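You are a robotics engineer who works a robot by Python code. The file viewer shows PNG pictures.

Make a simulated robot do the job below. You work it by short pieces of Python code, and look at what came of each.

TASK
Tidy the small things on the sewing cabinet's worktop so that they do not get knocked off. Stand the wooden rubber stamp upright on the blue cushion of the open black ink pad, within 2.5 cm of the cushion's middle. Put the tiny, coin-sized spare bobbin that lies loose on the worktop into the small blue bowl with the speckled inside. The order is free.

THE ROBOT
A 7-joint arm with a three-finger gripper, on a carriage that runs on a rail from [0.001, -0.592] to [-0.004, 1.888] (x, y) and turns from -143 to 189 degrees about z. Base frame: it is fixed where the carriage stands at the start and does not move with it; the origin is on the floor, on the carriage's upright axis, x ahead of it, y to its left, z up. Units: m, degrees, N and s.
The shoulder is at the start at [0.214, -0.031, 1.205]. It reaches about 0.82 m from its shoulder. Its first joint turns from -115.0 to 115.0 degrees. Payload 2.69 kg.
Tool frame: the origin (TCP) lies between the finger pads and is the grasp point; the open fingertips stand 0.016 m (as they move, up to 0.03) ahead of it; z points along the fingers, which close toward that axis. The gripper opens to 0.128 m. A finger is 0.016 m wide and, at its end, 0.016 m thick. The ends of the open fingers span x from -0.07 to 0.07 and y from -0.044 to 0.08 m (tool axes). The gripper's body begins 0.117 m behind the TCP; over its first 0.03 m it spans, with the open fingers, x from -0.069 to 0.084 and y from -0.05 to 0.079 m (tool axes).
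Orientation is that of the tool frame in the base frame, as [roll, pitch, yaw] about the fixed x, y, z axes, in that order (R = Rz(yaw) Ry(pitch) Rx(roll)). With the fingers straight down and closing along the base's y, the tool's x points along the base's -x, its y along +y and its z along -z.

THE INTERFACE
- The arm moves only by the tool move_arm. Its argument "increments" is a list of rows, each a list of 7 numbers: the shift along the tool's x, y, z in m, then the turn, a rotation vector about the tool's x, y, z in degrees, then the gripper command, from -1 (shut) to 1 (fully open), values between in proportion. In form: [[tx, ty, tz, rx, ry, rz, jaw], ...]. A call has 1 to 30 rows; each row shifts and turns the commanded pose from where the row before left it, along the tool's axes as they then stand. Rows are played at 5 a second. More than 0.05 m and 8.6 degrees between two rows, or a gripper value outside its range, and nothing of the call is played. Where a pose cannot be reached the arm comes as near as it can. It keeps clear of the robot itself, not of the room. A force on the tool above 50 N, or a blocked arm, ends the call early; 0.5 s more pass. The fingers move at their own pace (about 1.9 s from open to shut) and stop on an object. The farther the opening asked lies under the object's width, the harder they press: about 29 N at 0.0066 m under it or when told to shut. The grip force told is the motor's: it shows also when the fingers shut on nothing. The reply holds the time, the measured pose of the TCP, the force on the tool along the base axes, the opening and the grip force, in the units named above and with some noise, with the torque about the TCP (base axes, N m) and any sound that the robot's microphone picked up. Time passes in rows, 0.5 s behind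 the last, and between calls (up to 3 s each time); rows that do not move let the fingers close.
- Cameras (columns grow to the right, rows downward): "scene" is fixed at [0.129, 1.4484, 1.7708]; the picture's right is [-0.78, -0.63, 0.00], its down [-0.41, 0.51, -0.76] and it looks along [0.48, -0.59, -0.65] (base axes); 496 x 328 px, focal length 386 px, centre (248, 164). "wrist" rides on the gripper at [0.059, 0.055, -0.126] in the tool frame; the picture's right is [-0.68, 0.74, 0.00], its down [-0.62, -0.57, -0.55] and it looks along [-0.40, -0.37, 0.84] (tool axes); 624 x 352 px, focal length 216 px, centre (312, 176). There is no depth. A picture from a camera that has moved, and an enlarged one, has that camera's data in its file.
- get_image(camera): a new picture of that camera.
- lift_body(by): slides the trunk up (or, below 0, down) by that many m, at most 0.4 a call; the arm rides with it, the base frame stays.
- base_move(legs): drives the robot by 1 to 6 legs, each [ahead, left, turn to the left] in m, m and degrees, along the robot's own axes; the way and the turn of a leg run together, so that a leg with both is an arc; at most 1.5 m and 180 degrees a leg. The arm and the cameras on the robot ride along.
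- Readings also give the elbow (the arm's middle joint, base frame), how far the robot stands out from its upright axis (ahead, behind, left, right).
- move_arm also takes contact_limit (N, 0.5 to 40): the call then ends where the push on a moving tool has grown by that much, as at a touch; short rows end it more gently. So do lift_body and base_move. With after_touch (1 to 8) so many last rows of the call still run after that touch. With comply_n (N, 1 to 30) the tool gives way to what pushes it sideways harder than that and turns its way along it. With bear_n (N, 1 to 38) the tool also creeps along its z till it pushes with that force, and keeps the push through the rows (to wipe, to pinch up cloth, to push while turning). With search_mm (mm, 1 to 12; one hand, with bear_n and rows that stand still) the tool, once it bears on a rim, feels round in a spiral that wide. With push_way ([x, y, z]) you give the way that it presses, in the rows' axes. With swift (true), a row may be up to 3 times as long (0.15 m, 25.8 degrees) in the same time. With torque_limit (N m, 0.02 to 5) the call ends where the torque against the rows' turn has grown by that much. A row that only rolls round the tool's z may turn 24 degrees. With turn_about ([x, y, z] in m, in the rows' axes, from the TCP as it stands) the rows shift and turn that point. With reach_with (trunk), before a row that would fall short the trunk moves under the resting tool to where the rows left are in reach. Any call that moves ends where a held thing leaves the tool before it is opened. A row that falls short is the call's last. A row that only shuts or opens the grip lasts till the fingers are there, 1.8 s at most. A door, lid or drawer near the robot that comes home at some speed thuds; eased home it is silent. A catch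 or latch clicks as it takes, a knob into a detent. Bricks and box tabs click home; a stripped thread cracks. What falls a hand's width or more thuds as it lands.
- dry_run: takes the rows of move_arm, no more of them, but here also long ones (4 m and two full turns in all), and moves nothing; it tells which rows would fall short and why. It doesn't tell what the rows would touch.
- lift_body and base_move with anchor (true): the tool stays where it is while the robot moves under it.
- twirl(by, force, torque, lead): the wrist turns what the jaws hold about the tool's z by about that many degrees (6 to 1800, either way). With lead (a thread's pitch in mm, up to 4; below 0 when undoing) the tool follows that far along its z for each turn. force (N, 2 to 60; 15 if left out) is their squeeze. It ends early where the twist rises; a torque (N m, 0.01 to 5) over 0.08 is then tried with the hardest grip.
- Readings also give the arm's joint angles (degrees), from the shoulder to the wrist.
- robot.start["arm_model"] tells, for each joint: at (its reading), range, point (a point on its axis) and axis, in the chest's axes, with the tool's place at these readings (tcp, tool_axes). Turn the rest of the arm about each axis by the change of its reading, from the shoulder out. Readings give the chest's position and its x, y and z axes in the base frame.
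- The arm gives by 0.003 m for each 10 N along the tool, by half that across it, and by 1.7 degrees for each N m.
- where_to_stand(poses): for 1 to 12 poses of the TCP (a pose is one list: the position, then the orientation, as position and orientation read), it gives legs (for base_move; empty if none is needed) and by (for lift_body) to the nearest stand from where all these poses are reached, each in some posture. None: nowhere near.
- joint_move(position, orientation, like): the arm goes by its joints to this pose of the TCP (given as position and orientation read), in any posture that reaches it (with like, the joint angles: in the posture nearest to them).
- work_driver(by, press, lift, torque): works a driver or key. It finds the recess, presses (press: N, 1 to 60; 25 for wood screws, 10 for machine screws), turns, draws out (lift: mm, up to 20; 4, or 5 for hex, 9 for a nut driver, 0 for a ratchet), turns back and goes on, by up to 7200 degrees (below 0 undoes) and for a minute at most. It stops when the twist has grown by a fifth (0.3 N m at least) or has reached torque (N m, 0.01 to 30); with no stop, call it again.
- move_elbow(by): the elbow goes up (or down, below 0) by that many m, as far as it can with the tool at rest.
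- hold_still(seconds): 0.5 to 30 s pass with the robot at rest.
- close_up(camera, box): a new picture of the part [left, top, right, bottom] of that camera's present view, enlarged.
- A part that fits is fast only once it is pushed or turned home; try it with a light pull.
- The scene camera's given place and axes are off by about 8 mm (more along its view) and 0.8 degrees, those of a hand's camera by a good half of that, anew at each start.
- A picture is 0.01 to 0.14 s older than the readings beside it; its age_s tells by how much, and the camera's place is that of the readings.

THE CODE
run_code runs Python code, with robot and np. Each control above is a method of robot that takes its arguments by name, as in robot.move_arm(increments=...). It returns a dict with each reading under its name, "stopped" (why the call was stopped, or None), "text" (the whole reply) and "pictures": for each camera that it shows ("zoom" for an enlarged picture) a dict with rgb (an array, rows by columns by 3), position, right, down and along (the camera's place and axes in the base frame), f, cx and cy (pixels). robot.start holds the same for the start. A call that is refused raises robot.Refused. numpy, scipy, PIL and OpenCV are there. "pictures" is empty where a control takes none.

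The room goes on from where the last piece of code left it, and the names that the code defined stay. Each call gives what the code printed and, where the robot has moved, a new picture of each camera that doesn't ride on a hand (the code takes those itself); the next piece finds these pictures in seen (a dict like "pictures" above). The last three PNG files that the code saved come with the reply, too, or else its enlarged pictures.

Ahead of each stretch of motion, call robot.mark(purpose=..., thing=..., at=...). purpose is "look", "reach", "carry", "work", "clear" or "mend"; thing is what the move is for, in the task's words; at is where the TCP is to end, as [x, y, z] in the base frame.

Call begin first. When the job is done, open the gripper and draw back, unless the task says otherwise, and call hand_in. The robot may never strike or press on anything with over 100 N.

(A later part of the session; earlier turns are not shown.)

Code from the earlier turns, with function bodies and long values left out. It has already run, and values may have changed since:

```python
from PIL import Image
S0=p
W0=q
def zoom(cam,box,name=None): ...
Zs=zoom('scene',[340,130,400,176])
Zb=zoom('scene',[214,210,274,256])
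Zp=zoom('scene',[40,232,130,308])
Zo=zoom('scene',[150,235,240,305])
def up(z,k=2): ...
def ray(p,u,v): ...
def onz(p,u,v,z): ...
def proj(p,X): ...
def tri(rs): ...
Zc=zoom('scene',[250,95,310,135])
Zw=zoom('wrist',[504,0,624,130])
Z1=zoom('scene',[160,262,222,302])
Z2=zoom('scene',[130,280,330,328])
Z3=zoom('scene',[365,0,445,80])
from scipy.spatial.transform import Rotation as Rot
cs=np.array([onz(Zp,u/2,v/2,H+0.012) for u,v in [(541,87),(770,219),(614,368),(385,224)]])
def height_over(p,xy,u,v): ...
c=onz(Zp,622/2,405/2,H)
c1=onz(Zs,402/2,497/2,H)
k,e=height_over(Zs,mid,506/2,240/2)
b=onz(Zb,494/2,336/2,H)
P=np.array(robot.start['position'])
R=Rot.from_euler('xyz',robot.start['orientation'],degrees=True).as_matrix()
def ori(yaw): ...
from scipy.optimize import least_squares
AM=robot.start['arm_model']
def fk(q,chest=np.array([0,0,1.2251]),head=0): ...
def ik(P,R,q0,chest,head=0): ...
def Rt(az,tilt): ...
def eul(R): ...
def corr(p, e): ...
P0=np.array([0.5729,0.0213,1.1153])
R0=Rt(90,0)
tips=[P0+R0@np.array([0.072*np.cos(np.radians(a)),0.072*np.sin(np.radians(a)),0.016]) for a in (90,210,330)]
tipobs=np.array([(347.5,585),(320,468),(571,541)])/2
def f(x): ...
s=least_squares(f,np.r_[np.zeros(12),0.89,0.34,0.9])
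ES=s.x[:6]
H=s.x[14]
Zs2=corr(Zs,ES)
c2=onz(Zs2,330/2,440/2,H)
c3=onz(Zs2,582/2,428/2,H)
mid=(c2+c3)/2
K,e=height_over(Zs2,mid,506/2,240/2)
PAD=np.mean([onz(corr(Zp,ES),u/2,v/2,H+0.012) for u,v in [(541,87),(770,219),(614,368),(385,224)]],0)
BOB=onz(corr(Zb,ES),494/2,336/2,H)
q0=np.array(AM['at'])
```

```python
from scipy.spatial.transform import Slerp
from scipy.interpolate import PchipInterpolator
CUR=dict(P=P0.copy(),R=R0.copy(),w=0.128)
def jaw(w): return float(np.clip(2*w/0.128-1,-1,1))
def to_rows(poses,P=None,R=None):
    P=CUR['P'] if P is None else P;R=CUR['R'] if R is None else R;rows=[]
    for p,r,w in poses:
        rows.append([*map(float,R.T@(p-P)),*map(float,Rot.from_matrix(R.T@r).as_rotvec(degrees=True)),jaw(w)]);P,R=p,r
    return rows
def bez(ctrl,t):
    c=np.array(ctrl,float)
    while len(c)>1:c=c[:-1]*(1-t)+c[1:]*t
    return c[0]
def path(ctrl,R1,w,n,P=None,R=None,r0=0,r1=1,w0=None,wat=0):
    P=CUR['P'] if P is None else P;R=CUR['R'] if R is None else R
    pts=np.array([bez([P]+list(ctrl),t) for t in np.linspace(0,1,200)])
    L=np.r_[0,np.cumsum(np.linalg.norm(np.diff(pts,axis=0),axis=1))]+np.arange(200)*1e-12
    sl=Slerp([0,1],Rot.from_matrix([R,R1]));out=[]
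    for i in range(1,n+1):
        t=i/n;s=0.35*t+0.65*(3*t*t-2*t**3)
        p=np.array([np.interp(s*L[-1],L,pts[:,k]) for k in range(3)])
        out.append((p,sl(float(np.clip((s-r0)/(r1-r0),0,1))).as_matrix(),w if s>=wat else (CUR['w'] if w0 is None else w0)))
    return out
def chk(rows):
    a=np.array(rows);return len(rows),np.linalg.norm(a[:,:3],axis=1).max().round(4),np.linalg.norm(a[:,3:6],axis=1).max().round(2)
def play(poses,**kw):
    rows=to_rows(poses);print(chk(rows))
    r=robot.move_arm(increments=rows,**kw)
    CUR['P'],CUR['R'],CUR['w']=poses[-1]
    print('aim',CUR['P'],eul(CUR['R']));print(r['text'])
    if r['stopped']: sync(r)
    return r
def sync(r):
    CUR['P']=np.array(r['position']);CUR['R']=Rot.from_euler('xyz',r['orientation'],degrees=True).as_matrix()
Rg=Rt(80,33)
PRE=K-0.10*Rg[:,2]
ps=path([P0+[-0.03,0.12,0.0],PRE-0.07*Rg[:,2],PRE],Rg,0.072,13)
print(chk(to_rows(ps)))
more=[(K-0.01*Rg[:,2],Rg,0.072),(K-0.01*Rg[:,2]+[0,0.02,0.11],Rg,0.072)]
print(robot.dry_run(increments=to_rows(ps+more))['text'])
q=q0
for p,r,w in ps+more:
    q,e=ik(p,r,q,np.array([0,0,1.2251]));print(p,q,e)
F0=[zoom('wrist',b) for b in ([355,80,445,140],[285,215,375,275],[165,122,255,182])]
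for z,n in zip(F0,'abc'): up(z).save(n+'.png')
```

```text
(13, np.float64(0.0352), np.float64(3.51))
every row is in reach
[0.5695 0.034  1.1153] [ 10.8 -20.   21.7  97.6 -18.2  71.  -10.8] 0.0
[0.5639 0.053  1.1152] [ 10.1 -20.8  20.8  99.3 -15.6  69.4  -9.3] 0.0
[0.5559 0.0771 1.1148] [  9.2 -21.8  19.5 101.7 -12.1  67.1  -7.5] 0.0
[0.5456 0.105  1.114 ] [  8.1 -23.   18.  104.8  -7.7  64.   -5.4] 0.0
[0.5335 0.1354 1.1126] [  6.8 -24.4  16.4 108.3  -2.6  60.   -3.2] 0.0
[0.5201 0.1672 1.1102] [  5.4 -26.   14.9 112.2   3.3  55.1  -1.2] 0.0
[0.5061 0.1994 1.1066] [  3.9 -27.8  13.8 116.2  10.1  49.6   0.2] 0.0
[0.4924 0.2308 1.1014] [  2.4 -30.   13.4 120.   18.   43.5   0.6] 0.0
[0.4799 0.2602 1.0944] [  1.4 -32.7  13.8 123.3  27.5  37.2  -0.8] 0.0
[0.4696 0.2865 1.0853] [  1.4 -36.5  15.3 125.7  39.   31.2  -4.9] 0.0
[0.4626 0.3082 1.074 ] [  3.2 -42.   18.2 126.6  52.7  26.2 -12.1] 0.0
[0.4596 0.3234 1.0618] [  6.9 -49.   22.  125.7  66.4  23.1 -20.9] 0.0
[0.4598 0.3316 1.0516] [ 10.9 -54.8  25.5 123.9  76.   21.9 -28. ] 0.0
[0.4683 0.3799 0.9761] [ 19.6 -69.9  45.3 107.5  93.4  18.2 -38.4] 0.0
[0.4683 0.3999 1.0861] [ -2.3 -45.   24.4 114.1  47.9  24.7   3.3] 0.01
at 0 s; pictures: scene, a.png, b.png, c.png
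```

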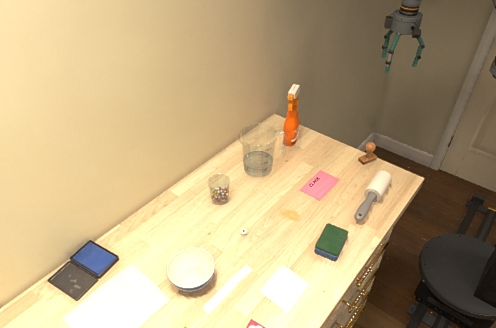

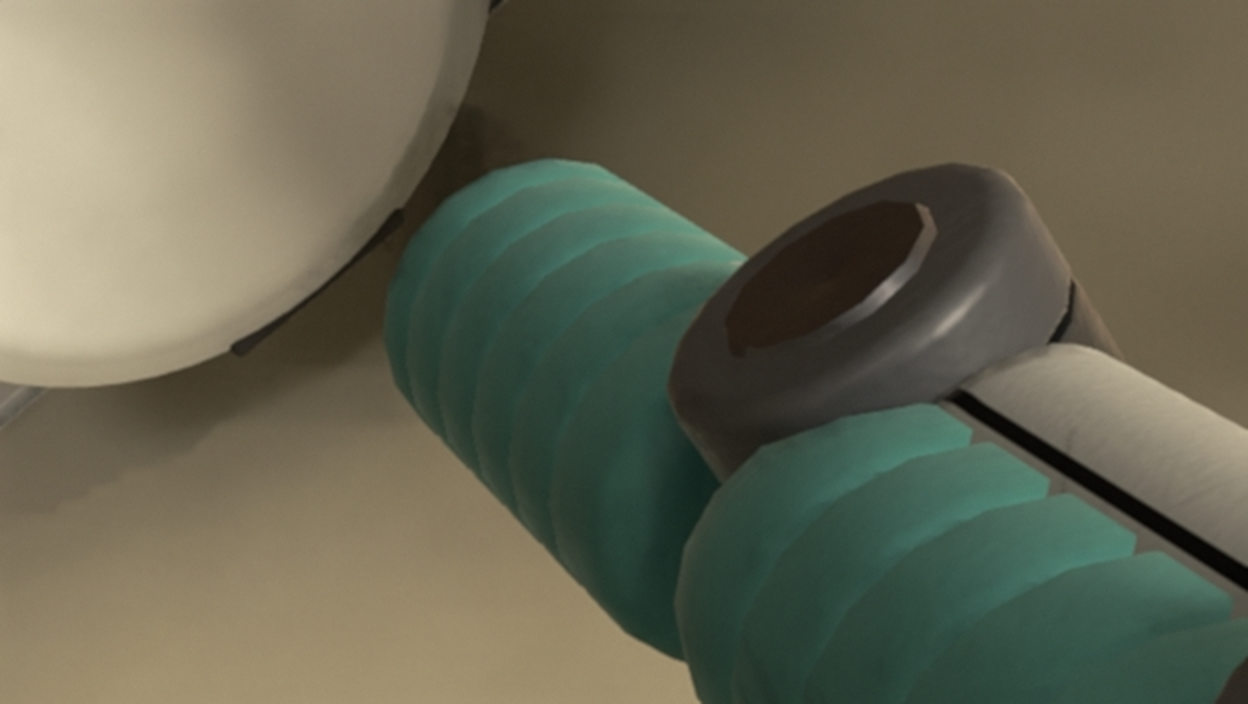

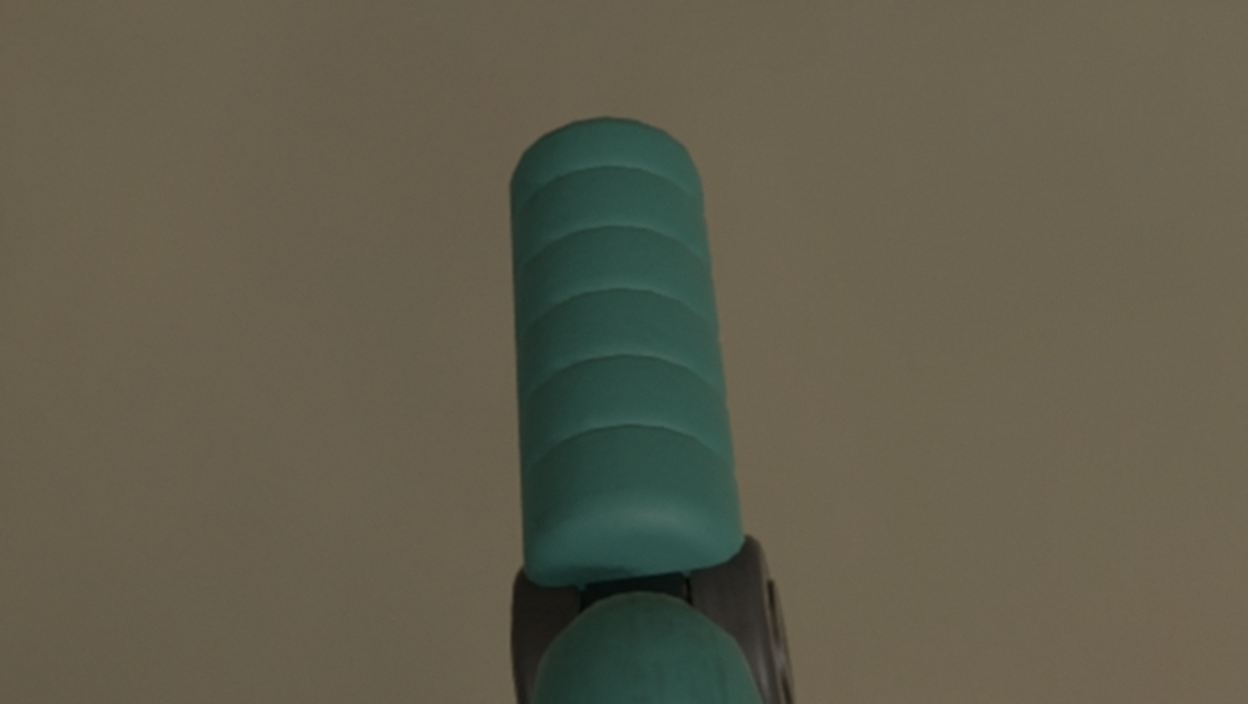

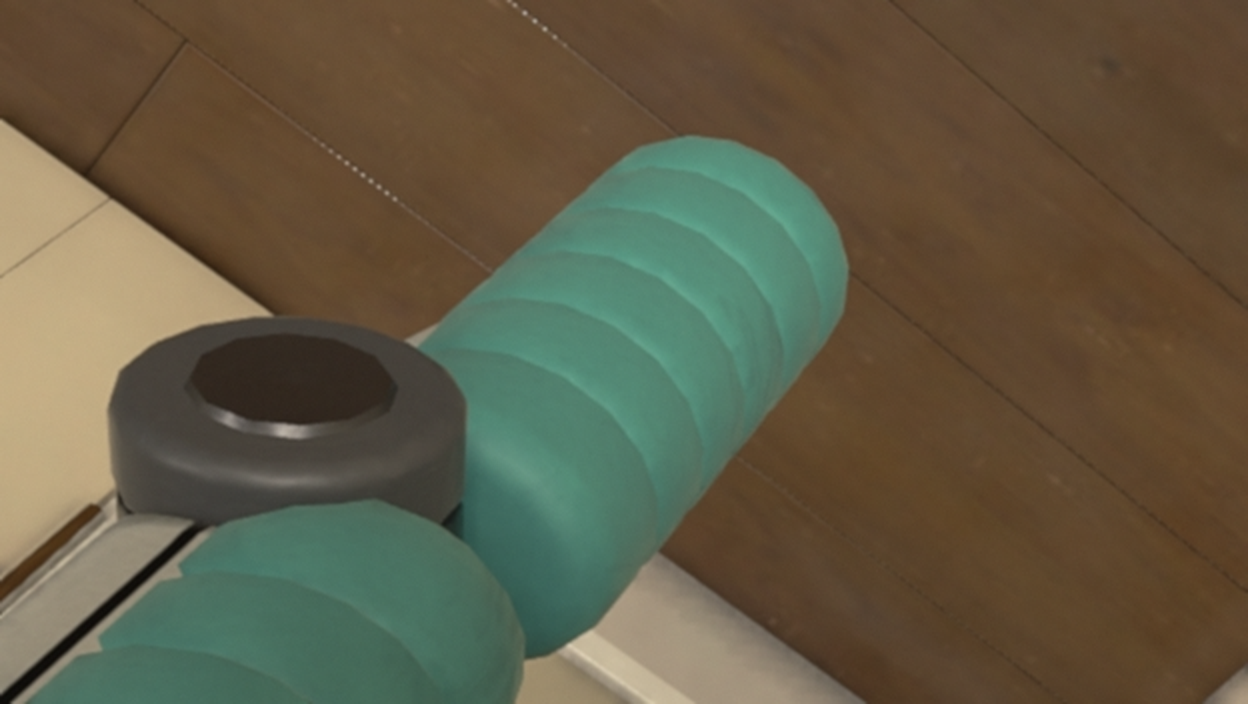

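```python
robot.mark(purpose='reach',thing='wooden rubber stamp',at=[float(v) for v in K-0.008*Rg[:,2]])
r1=play(ps)
W1r=robot.get_image(camera='wrist');W1=W1r['pictures']['wrist'];up(W1).save('a.png')
print(W1r['text'],{k:v for k,v in W1.items() if k!='rgb'})
u,v=proj(W1,K-[0,0,0.02]);print(u,v)
W1z=zoom('wrist',[int(u-80),max(0,int(v-45)),int(u+80),max(0,int(v-45))+90]);up(W1z).save('b.png')
S1z=zoom('scene',[320,70,450,170]);up(S1z).save('c.png')
```

```text
(13, np.float64(0.0352), np.float64(3.51))
aim [0.4598 0.3316 1.0516] [147.   0. 170.]
time: 3.1
position: [0.4576, 0.3306, 1.0498]
orientation: [147.4, 0.0, 170.0]
ft_force: [-0.4, -0.8, 0.5]
ft_torque: [0.02, -0.01, 0.02]
width: 0.0716
finger_force: 0.0
joint angles: [7.7, -51.0, 24.6, 125.6, 76.7, 22.1, -29.8]
elbow: [0.3256, 0.0833, 1.4724]
joints allow a turn about the tool's z of: [220.0, -190.0]
trunk travel left (down, up): [-0.842, 0.148]
robot x, y, heading: [0.0025, 0.001, 0.1]
stands out: [0.518, 0.218, 2.098, 0.802]
chest position: [0.0006, -0.0002, 1.2251]
chest axes: [[1.0, 0.0, 0.0001], [0.0, 1.0, 0.0], [-0.0001, 0.0, 1.0]]
taken {'position': array([0.3965, 0.32  , 1.1861]), 'right': array([0.7727, 0.495 , 0.3971]), 'down': array([ 0.4748, -0.8662,  0.1558]), 'along': array([ 0.4211,  0.0682, -0.9045]), 'f': 216.5, 'cx': 312.0, 'cy': 176.0, 'age_s': 0.048}
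306.68608081142236 124.97264635252732
at 3 s; pictures: scene, a.png, b.png, c.png
```

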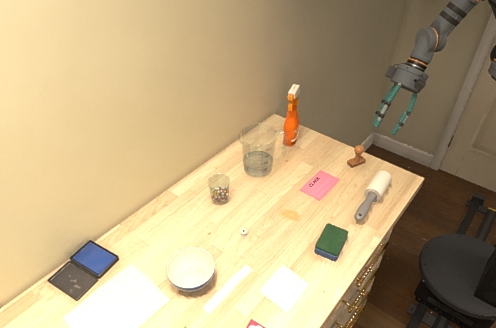

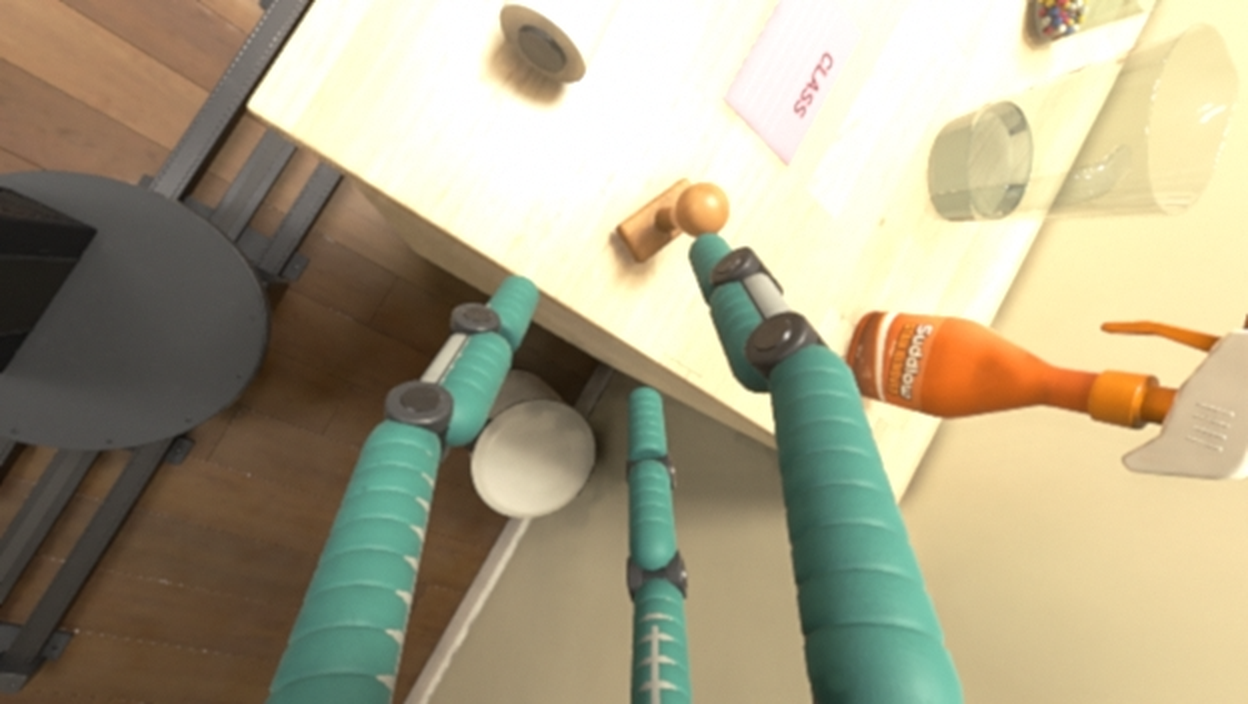

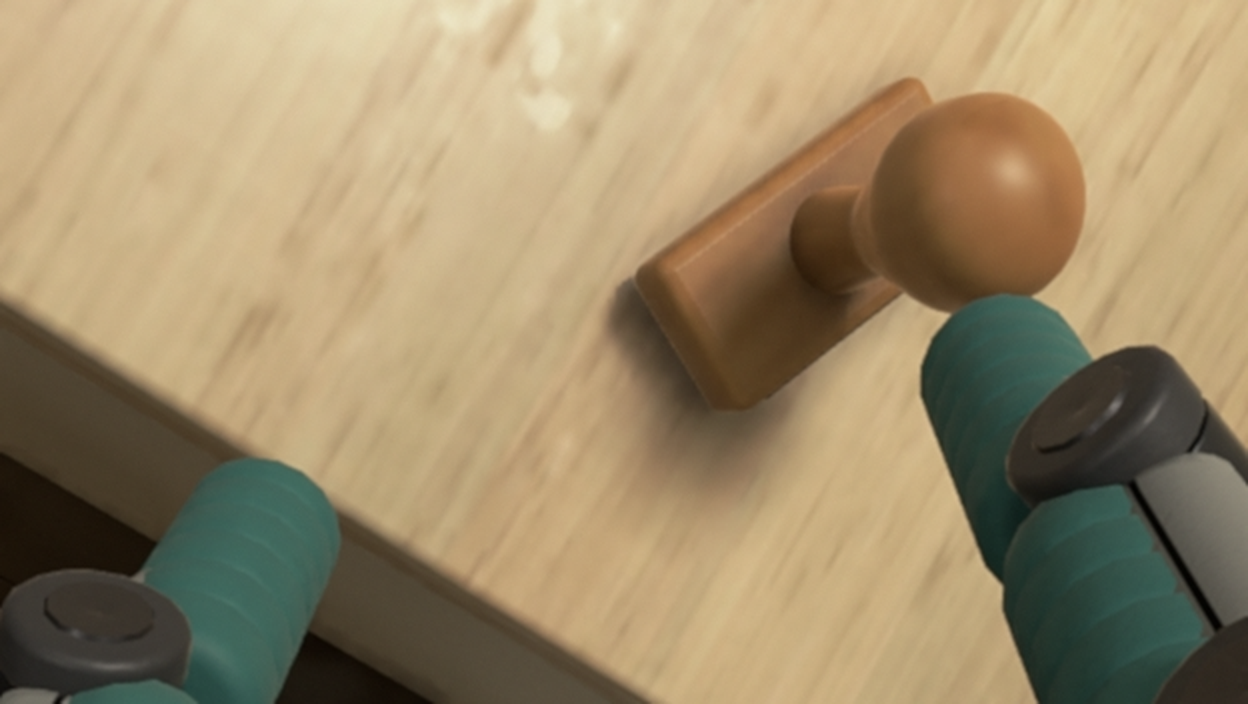

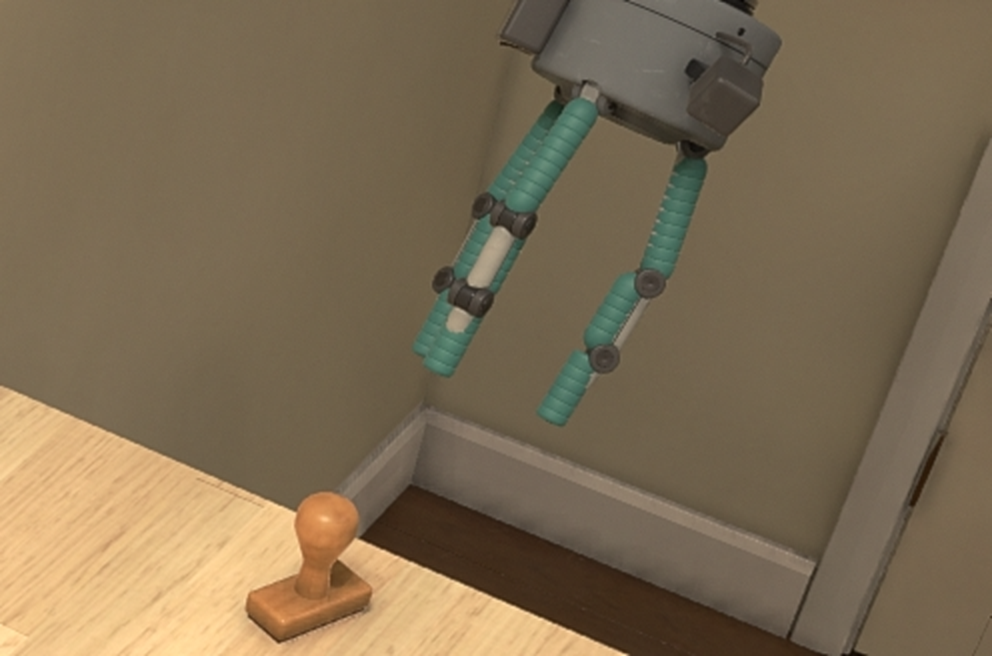

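```python
S1=robot.get_image(camera='scene')['pictures']['scene']
d=np.abs(S1['rgb'].astype(int)-S0['rgb'].astype(int)).max(2)
Image.fromarray(np.clip(d*4,0,255).astype(np.uint8)).resize((992,656)).save('a.png')
Zs1=zoom('scene',[327,133,387,179]);up(Zs1).save('b.png')
W1k=zoom('wrist',[285,78,395,140]);up(W1k).save('c.png')
print({k:v for k,v in W1k.items() if k!='rgb'});print({k:v for k,v in W1z.items() if k!='rgb'})
```

```text
{'position': array([0.3965, 0.32  , 1.1861]), 'right': array([0.7727, 0.495 , 0.3971]), 'down': array([ 0.4748, -0.8662,  0.1558]), 'along': array([ 0.4211,  0.0682, -0.9045]), 'f': 1228.2, 'cx': 153.2, 'cy': 556.1, 'age_s': 0.048}
{'position': array([0.3965, 0.32  , 1.1861]), 'right': array([0.7727, 0.495 , 0.3971]), 'down': array([ 0.4748, -0.8662,  0.1558]), 'along': array([ 0.4211,  0.0682, -0.9045]), 'f': 844.4, 'cx': 335.4, 'cy': 378.8, 'age_s': 0.048}
at 3 s; pictures: a.png, b.png, c.png
```

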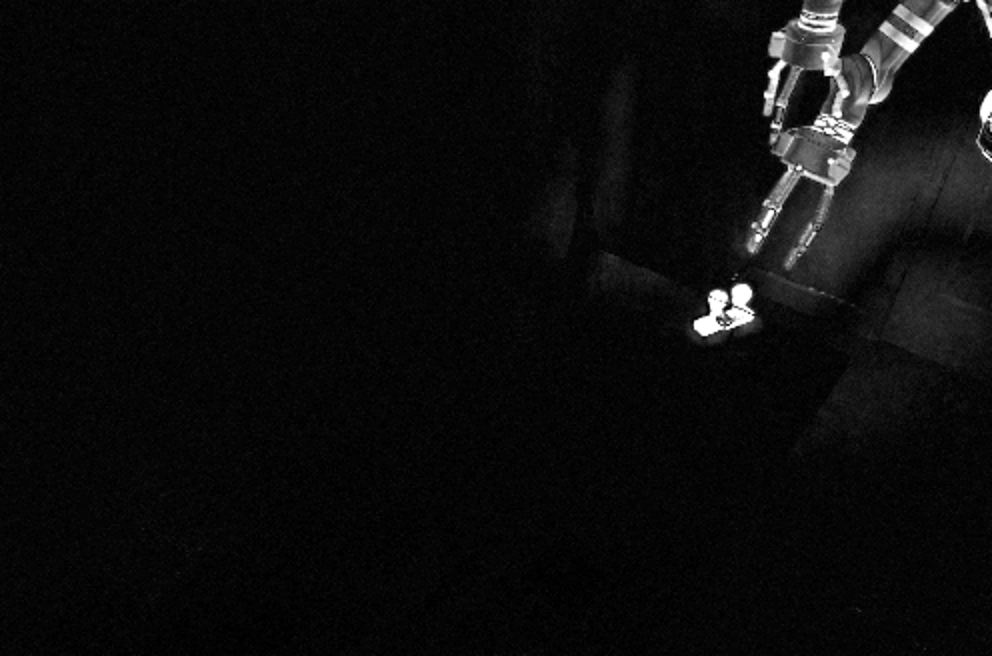

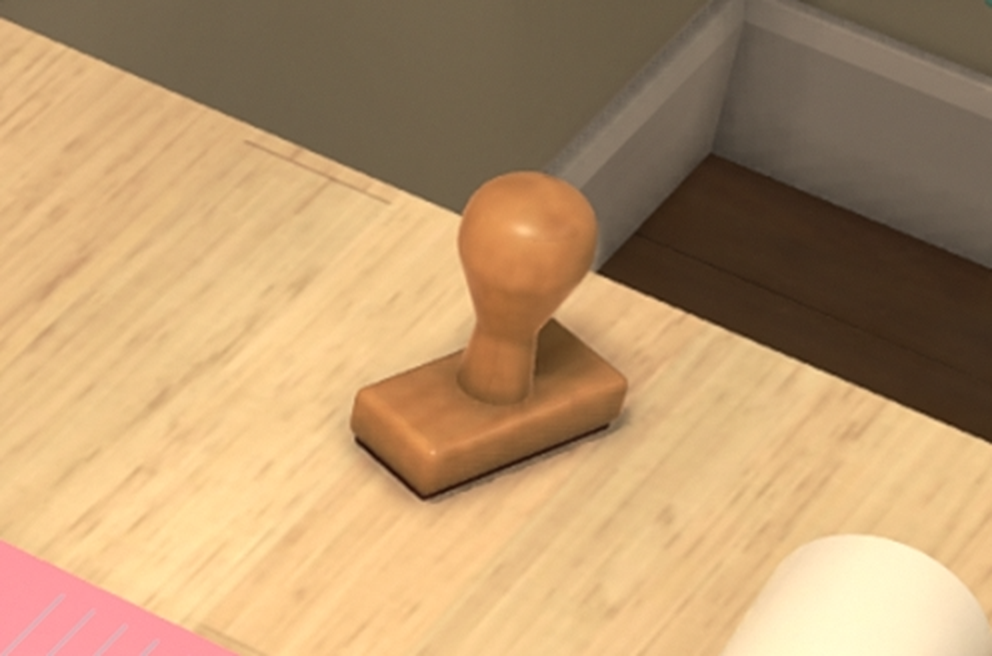

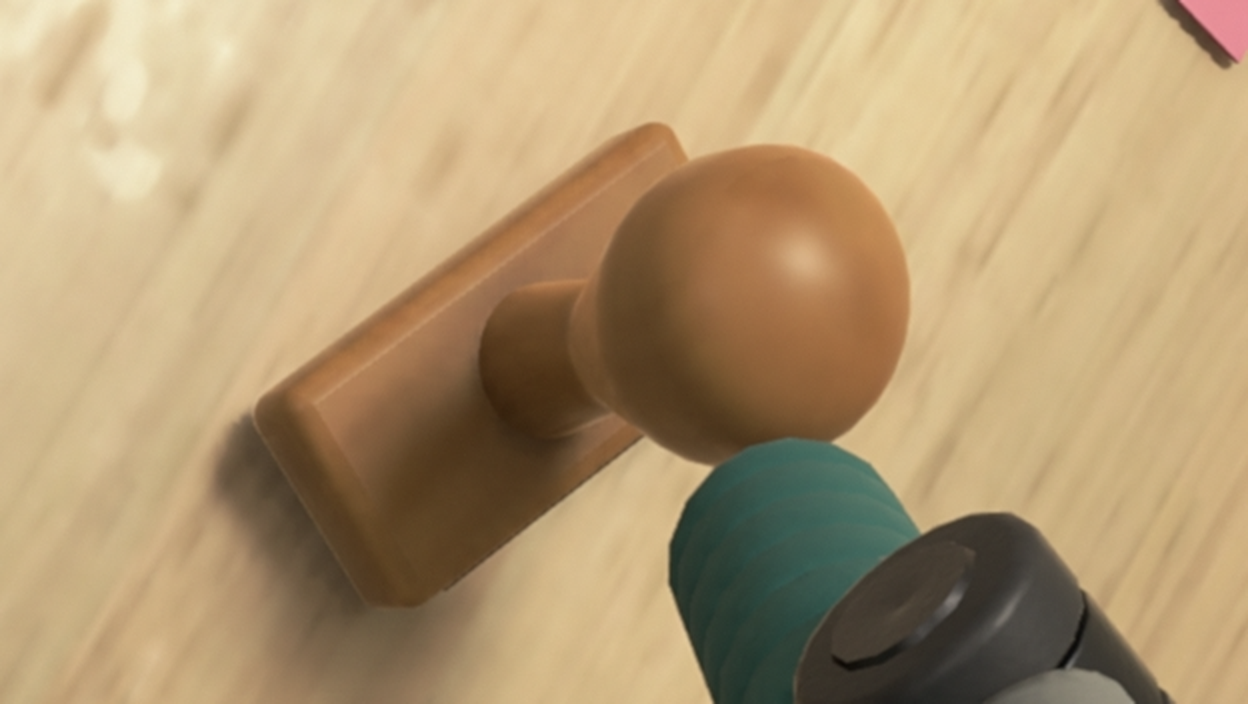

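```python
from PIL import ImageDraw
def zat(cam,u,v,hw):
    W,Hh=(496,328) if cam=='scene' else (624,352);hh=hw*Hh/W
    l=int(np.clip(u-hw,0,W-2*hw));t=int(np.clip(v-hh,0,Hh-2*hh))
    return zoom(cam,[l,t,l+2*hw,t+int(2*hh)])
def sheet(zs,name,cols=2):
    w=624;h=352;im=Image.new('RGB',(w*cols,h*((len(zs)+cols-1)//cols)))
    for i,z in enumerate(zs): im.paste(Image.fromarray(z['rgb']),(w*(i%cols),h*(i//cols)))
    im.save(name)
A=[zat('wrist',125,53,50),zat('scene',424,179,40),zat('wrist',380,65,50),zat('scene',330,177,40)]
sheet(A,'a.png')
B=[zat('wrist',354,128,50),zat('wrist',323,205,50),zat('wrist',258,150,50),zat('scene',386,123,40)]
sheet(B,'b.png')
print(fk(np.array(r1['joint angles']),np.array(r1['chest position']))[0], fk(np.array(robot.start['joint angles']),np.array(robot.start['chest position']))[0])
```

```text
[0.4586 0.3319 1.0511] [0.5727 0.0214 1.1144]
at 3 s; pictures: a.png, b.png
```

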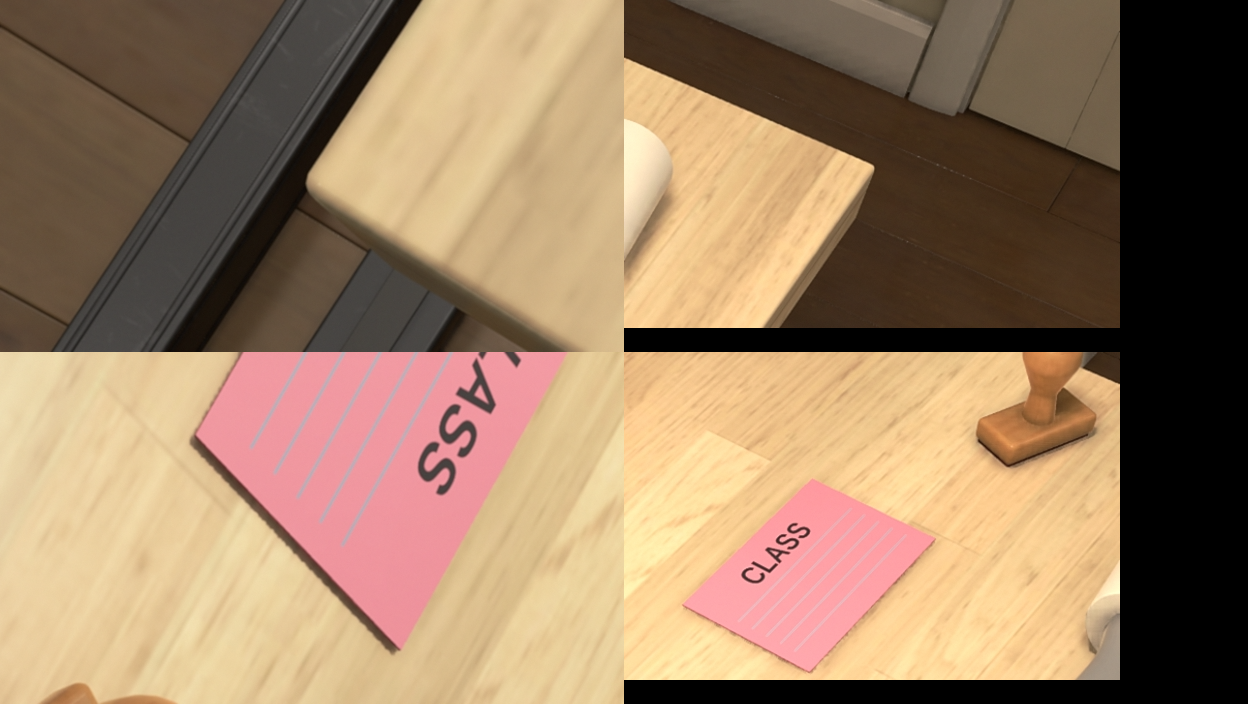

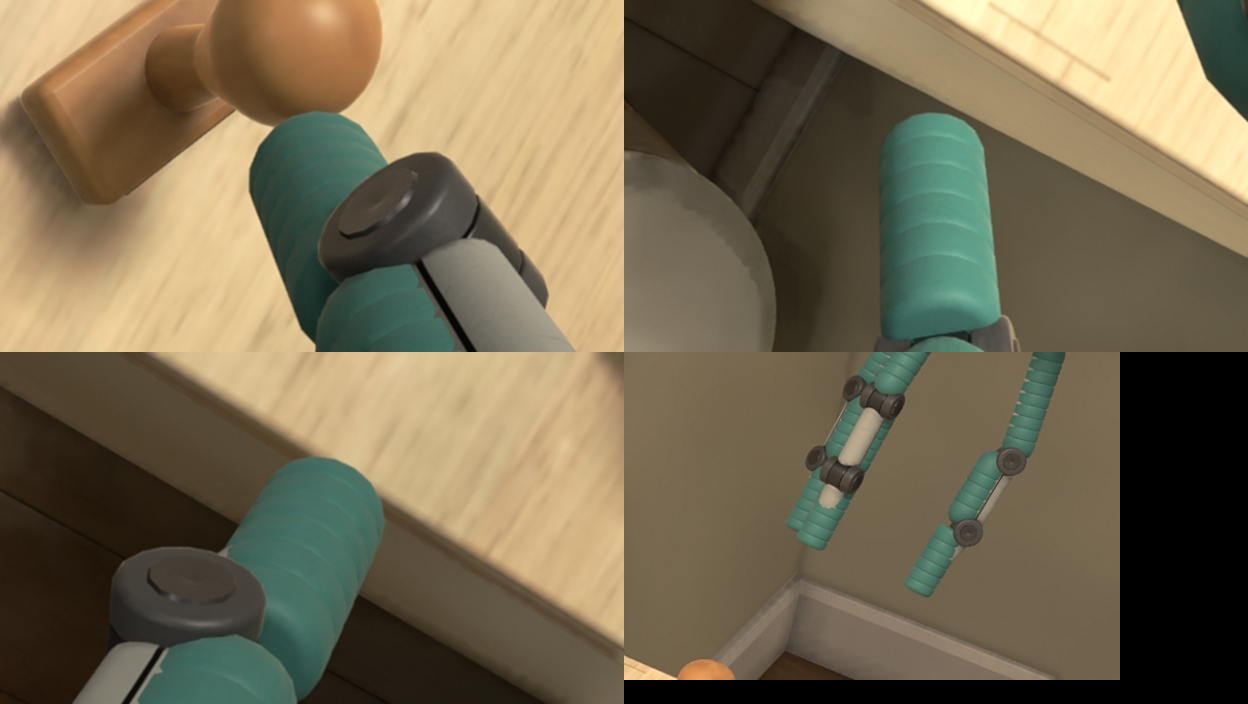

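```python
P1=np.array([0.4584,0.3313,1.0505]);R1=Rot.from_euler('xyz',[147.35,0,170],degrees=True).as_matrix()
Cw=R0.T@np.c_[W0['right'],W0['down'],W0['along']];print(Cw.T,(R1.T@np.c_[W1['right'],W1['down'],W1['along']]).T)
Cw=Rot.from_matrix([Cw,R1.T@np.c_[W1['right'],W1['down'],W1['along']]]).mean().as_matrix()
def toolcam(z):
    q=dict(z);q['position']=np.array([0.059,0.055,-0.126]);q['right'],q['down'],q['along']=Cw.T;return q
SIL=[(F0[0],90,0.128,np.array([(410,403),(500,500),(580,585),(610,173),(740,255)])/2),
(F0[1],210,0.128,np.array([(511,200),(522,550),(703,190),(742,520)])/2),
(F0[2],330,0.128,np.array([(620,162),(430,338),(835,325),(660,550)])/2),
(B[0],90,0.0718,np.array([(252,205),(300,325),(362,128),(385,160)])),
(B[1],210,0.0718,np.array([(880,165),(882,325),(984,155),(1000,310)])-[624,0]),
(B[2],330,0.0718,np.array([(268,478),(228,548),(380,545),(330,660)])-[0,352])]
def silres(ew,rf,dr):
    out=[]
    for z,a,w,pts in SIL:
        c=(w/2+0.008+dr[0 if w>0.1 else 1])*np.array([np.cos(np.radians(a)),np.sin(np.radians(a))])
        for u,v in pts:
            o,d=ray(corr(toolcam(z),ew),u,v);d2=d[:2]/np.linalg.norm(d[:2]);e=c-o[:2]
            out.append(abs(d2[0]*e[1]-d2[1]*e[0])-rf)
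    return np.array(out)
print('nominal',silres(np.zeros(6),0.008,[0,0])*1000)
s=least_squares(lambda x:np.r_[silres(x[:6],x[6],x[7:9])/0.0003,x[:3]/0.003,x[3:6]/0.005,x[7:9]/0.0005],np.r_[np.zeros(6),0.008,0,0]);print(s.x,s.fun[:25]*0.3)
# name: list of (pic, view, u, v, sigma)
OBS=dict(back=[(Zc,'s',403/2,306/2,3),(Zw,0,1175/2,610/2,3)],
 front=[(A[0],1,310,182,8),(A[1],'s',872-624,168,3)],
 card1=[(A[2],1,196,436-352,2),(A[3],'s',935-624,540-352,1)],
 card2=[(A[2],1,399,650-352,2),(A[3],'s',812-624,479-352,1)],
 knob=[(W1k,1,752/2,303/2,3),(Zs1,'s',528/2,239/2,1.5)],
 neck=[(W1k,1,553/2,361/2,3),(Zs1,'s',496/2,381/2,1.5)],
 seam=[(B[1],1,1110-624,79,3),(Zs1,'s',245/2,141/2,1.5)])
PLANE=dict(back=(-0.001,0.002),front=(-0.001,0.002),card1=(0.0005,0.0007),card2=(0.0005,0.0007),seam=(0,0.0003))
def tip(a,w,z): return np.array([(w/2+0.008)*np.cos(np.radians(a)),(w/2+0.008)*np.sin(np.radians(a)),z])
TIPS=[(Z3,t,o) for t,o in zip(tips,tipobs)]+[(B[3],P1+R1@tip(90,.0718,0.0265),np.array([810-624,543-352])),(B[3],P1+R1@tip(330,.0718,0.0265),np.array([918-624,590-352]))]
def BA(nv):
    names=list(OBS);X0=[tri([ray(p,u,v) for p,_,u,v,_ in OBS[n]])[0] for n in names]
    def cam(p,vw,x): return corr(p,x[:6]) if vw=='s' else corr(corr(p,x[16+6*vw:22+6*vw]),x[6:12])
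    def f(x,pr=False):
        X=x[16+6*nv:].reshape(-1,3);r=[]
        for n,Xi in zip(names,X):
            rr=[(proj(cam(p,vw,x),Xi)-[u,v])/sg for p,vw,u,v,sg in OBS[n]];r+=rr
            if pr: print(n,Xi,np.round(np.concatenate(rr),1))
            if n in PLANE: r.append([(Xi[2]-x[15]-PLANE[n][0])/PLANE[n][1]])
        rr=[(proj(corr(z,x[:6]),t)-o)/2 for z,t,o in TIPS];r+=rr
        if pr: print('tips',np.round(np.concatenate(rr),1))
        V=x[16:16+6*nv].reshape(-1,6)
        return np.r_[np.concatenate(r),silres(x[6:12],x[12],x[13:15])/0.0004,x[13:15]/0.0005,x[:3]/0.006,x[3:6]/0.009,x[6:9]/0.003,x[9:12]/0.005,(V[:,:3]/0.0008).ravel(),(V[:,3:]/0.002).ravel()]
    s=least_squares(f,np.r_[np.zeros(12),0.008,0,0,0.905,np.zeros(6*nv),np.ravel(X0)],x_scale=0.001);f(s.x,True)
    print('ES',s.x[:6],'EW',s.x[6:12],'H',s.x[15])
    return s.x[:6],s.x[6:12],s.x[15],dict(zip(names,s.x[16+6*nv:].reshape(-1,3))),s.x[16:16+6*nv].reshape(-1,6)
ES,EW,H,X,V=BA(2)
Zs2=corr(Zs1,ES)
c1=onz(Zs2,425/2,499/2,H);c2=onz(Zs2,354/2,442/2,H);c3=onz(Zs2,609/2,428/2,H);print((c2+c3)/2,np.degrees(np.arctan2(*(c1-c3)[1::-1])),np.linalg.norm(c1-c3),np.linalg.norm(c1-c2))
print('dia',69/Zs2['f']*((X['knob']-Zs2['position'])@Zs2['along']),158/W1k['f']*((X['knob']-corr(W1k,EW)['position'])@W1k['along']))
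```

```text
[[-0.6763  0.7366 -0.0009]
 [-0.6156 -0.5661 -0.5482]
 [-0.4043 -0.3702  0.8364]] [[-0.675   0.7377  0.001 ]
 [-0.618  -0.5648 -0.5469]
 [-0.4029 -0.3699  0.8373]]
nominal [ 5.1979  5.0178  4.8518 -6.717  -6.4327 -0.7158 -0.4594 -0.3519 -0.5154
 -6.8566 -6.4536  5.5603  5.1306  2.603   1.9281 -4.5839 -4.2301 -0.9332
 -0.9441 -0.3262 -0.4969 -5.0141 -5.0214  3.841   3.1202]
[-0.     -0.0054 -0.0035  0.0076 -0.0032  0.003   0.0078 -0.0002 -0.0001] [ 0.1479  0.0331 -0.0876 -0.1332  0.0556 -0.0751  0.1723  0.1533 -0.0213
 -0.1362  0.1253  0.0836 -0.2092  0.3475 -0.3447 -0.2845  0.0639 -0.1134
 -0.1546  0.1751 -0.0055  0.1375  0.0282  0.3546 -0.3126]
back [0.8929 0.3527 0.9102] [-0.2 -0.5 -0.1 -0.4]
front [0.2805 0.3518 0.9101] [-0.3 -0.1 -0.5 -0.2]
card1 [0.4886 0.536  0.9121] [0.4 0.2 0.4 0.4]
card2 [0.5638 0.536  0.9123] [0.7 0.6 0.6 1. ]
knob [0.4878 0.4314 0.9757] [-1.  -0.6 -1.  -1. ]
neck [0.4879 0.4315 0.9332] [-2.1 -1.1 -1.8 -1.6]
seam [0.5894 0.3601 0.9115] [1.2 0.5 0.9 0.7]
tips [-0.2  0.2 -0.   0.   0.1  0.5  1.  -0.1  0.5  0.1]
ES [-0.0005 -0.0027  0.0036  0.0025 -0.008  -0.0097] EW [-0.0004 -0.0047 -0.0061  0.0036 -0.0014  0.0022] H 0.9115713054135469
[0.4883 0.4271 0.9116] 67.30974016079283 0.05637597221151302 0.02451464736266733
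dia 0.03218748943804236 0.03119402862010512
at 3 s; pictures: none, as the robot has not moved
```

```python
import cv2
def ortho(p,x0,x1,y0,y1,z,res=0.0004):
    xs=np.arange(x0,x1,res);ys=np.arange(y1,y0,-res);G=np.stack([*np.meshgrid(xs,ys),np.full((len(ys),len(xs)),z)],-1)-p['position']
    a=G@p['along'];u=p['cx']+p['f']*(G@p['right'])/a-0.5;v=p['cy']+p['f']*(G@p['down'])/a-0.5
    return cv2.remap(p['rgb'],u.astype(np.float32),v.astype(np.float32),cv2.INTER_CUBIC)
Wm=zoom('wrist',[180,20,500,200]);Sm=zoom('scene',[305,130,405,196])
print({k:v for k,v in Wm.items() if k!='rgb'},Sm['age_s'])
wc=lambda p,vw=None: corr(p if vw is None else corr(p,V[vw]),EW)
a=ortho(wc(Wm,1),0.38,0.64,0.33,0.60,H);b=ortho(corr(Sm,ES),0.38,0.64,0.33,0.60,H)
Image.fromarray(np.hstack([a,b])).save('a.png');Image.fromarray((a//2+b//2)).resize((1300,1350)).save('b.png')
for zz in (0.905,0.9116):
    print(zz,'knob',onz(wc(W1k,1),376,151.5,zz+0.0595),onz(Zs2,264,119.5,zz+0.0595),'neck',onz(wc(W1k,1),553/2,361/2,zz+0.017),onz(Zs2,248,190.5,zz+0.017))
```

```text
{'position': array([0.3965, 0.32  , 1.1861]), 'right': array([0.7727, 0.495 , 0.3971]), 'down': array([ 0.4748, -0.8662,  0.1558]), 'along': array([ 0.4211,  0.0682, -0.9045]), 'f': 422.2, 'cx': 257.4, 'cy': 304.7, 'age_s': 0.048} 0.093
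0.905 knob [0.4936 0.4372 0.9645] [0.4917 0.4179 0.9645] neck [0.4939 0.4366 0.922 ] [0.4908 0.419  0.922 ]
0.9116 knob [0.4906 0.4338 0.9711] [0.4888 0.4263 0.9711] neck [0.4914 0.4338 0.9286] [0.488  0.427  0.9286]
at 3 s; pictures: a.png, b.png
```

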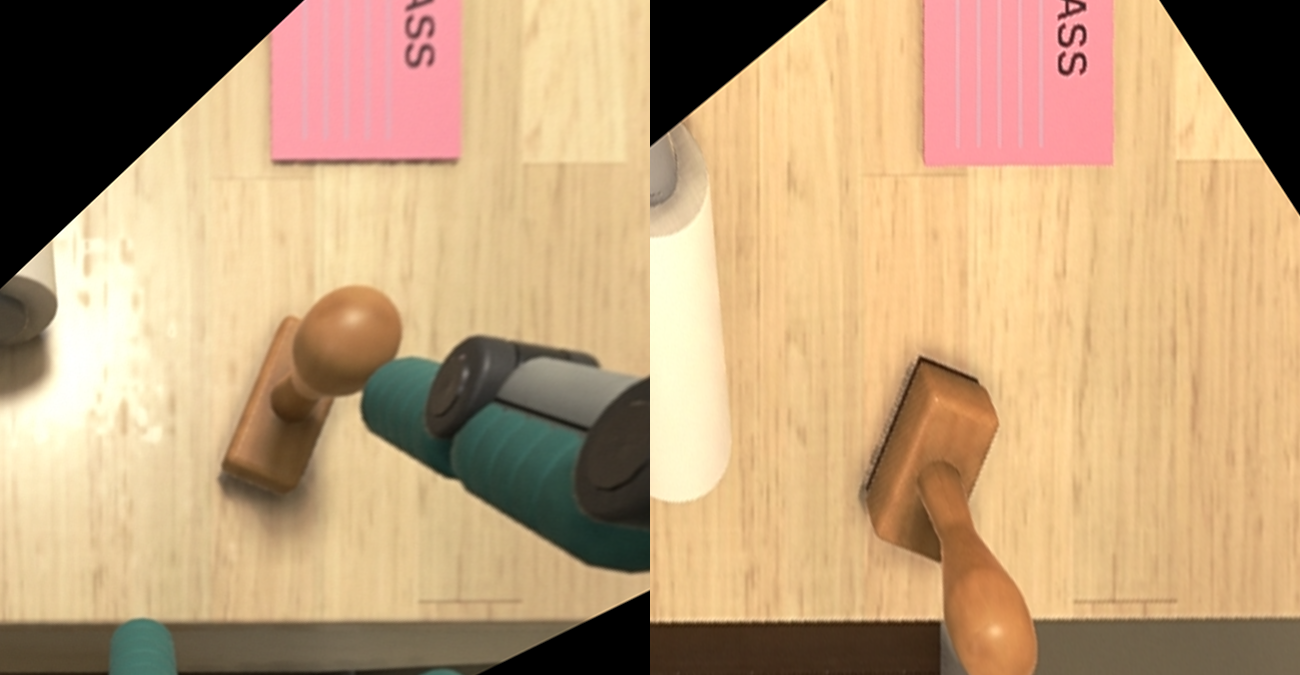

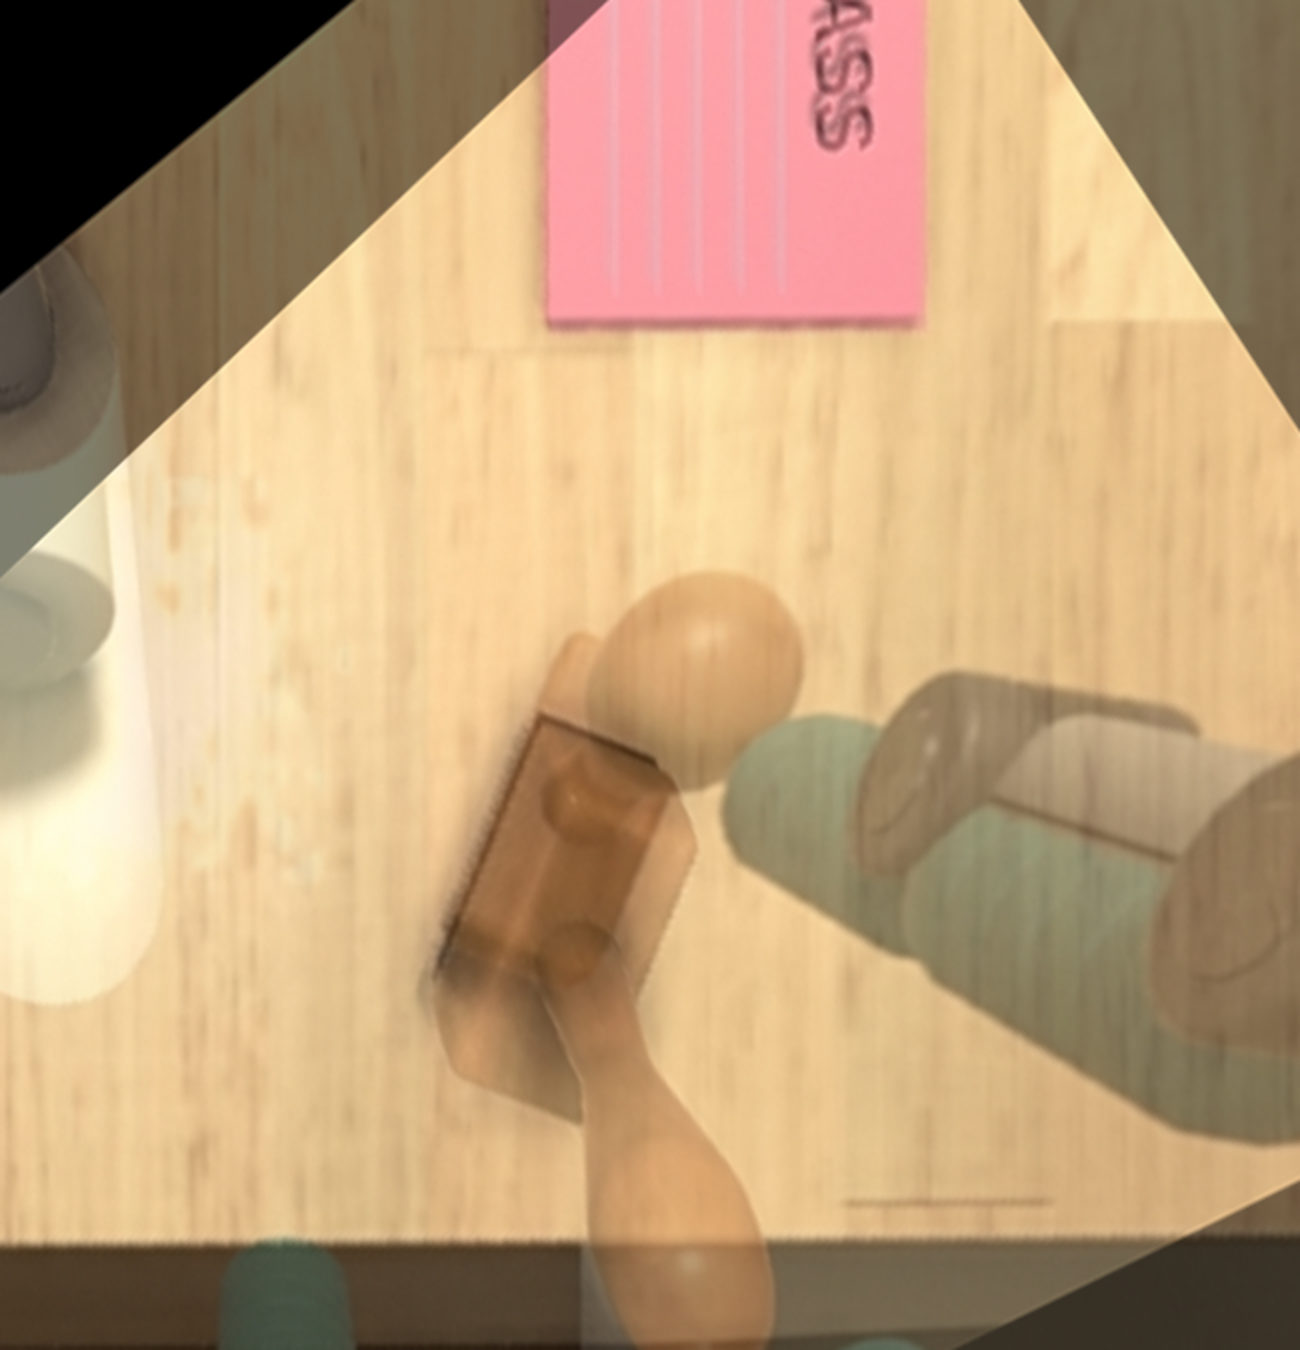

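```python
PLANE['card1']=PLANE['card2']=(0.002,0.001)
ES,EW,H,X,V=BA(2)
K=onz(wc(W1k,1),376,151.5,X['knob'][2])*0.7+0.3*X['knob'];print('K',K)
G=K-0.008*Rg[:,2]+np.array([0.0007,0,0.0005])
ps=path([G-0.085*Rg[:,2],G-0.05*Rg[:,2],G],Rg,0.058,9)
print(robot.dry_run(increments=to_rows(ps))['text'])
robot.mark(purpose='reach',thing='wooden rubber stamp',at=[float(v) for v in G])
r2=play(ps)
W2=robot.get_image(camera='wrist')['pictures']['wrist']
W2k=zoom('wrist',[212,105,412,218]);up(W2k).save('a.png')
S2z=zoom('scene',[320,115,410,178]);up(S2z).save('b.png')
print('pred',proj(wc(W2k),K)*2,'axis',proj(corr(toolcam(W2k),EW),[0,0,0.008])*2)
```

```text
back [0.8932 0.3529 0.91  ] [-0.2 -0.4 -0.2 -0.5]
front [0.2802 0.3518 0.9098] [-0.2 -0.  -0.3  0. ]
card1 [0.4885 0.5362 0.9125] [0.5 0.2 0.4 0.2]
card2 [0.5637 0.5363 0.9128] [0.8 0.5 0.7 0.8]
knob [0.4878 0.4315 0.9758] [-1.1 -0.6 -1.  -1. ]
neck [0.4879 0.4317 0.9333] [-2.1 -1.1 -1.8 -1.6]
seam [0.5898 0.36   0.9108] [0.8 0.8 0.5 1.2]
tips [-0.1  0.2  0.1 -0.1  0.2  0.4  1.  -0.   0.5  0.1]
ES [ 0.     -0.0037  0.0031  0.0017 -0.0085 -0.0095] EW [-0.0004 -0.0044 -0.0064  0.0045 -0.0014  0.0025] H 0.9108124309907266
K [0.4883 0.4316 0.9758]
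every row is in reach
(9, np.float64(0.0189), np.float64(0.0))
aim [0.4882 0.4274 0.983 ] [147.   0. 170.]
time: 5.5
position: [0.488, 0.4285, 0.9818]
orientation: [147.4, 0.0, 170.1]
ft_force: [0.2, 0.3, 1.3]
ft_torque: [-0.01, 0.01, -0.01]
width: 0.0575
finger_force: 0.1
joint angles: [0.9, -49.9, 44.8, 105.7, 82.6, 18.8, -28.9]
elbow: [0.3655, 0.1678, 1.4044]
joints allow a turn about the tool's z of: [220.0, -200.0]
trunk travel left (down, up): [-0.842, 0.148]
robot x, y, heading: [0.0025, 0.001, 0.1]
stands out: [0.547, 0.219, 2.098, 0.802]
chest position: [0.0007, -0.0002, 1.2251]
chest axes: [[1.0, 0.0, 0.0], [0.0, 1.0, 0.0], [0.0, 0.0, 1.0]]
pred [615.8867 432.5212] axis [623.4051 435.9186]
at 5 s; pictures: scene, a.png, b.png
```

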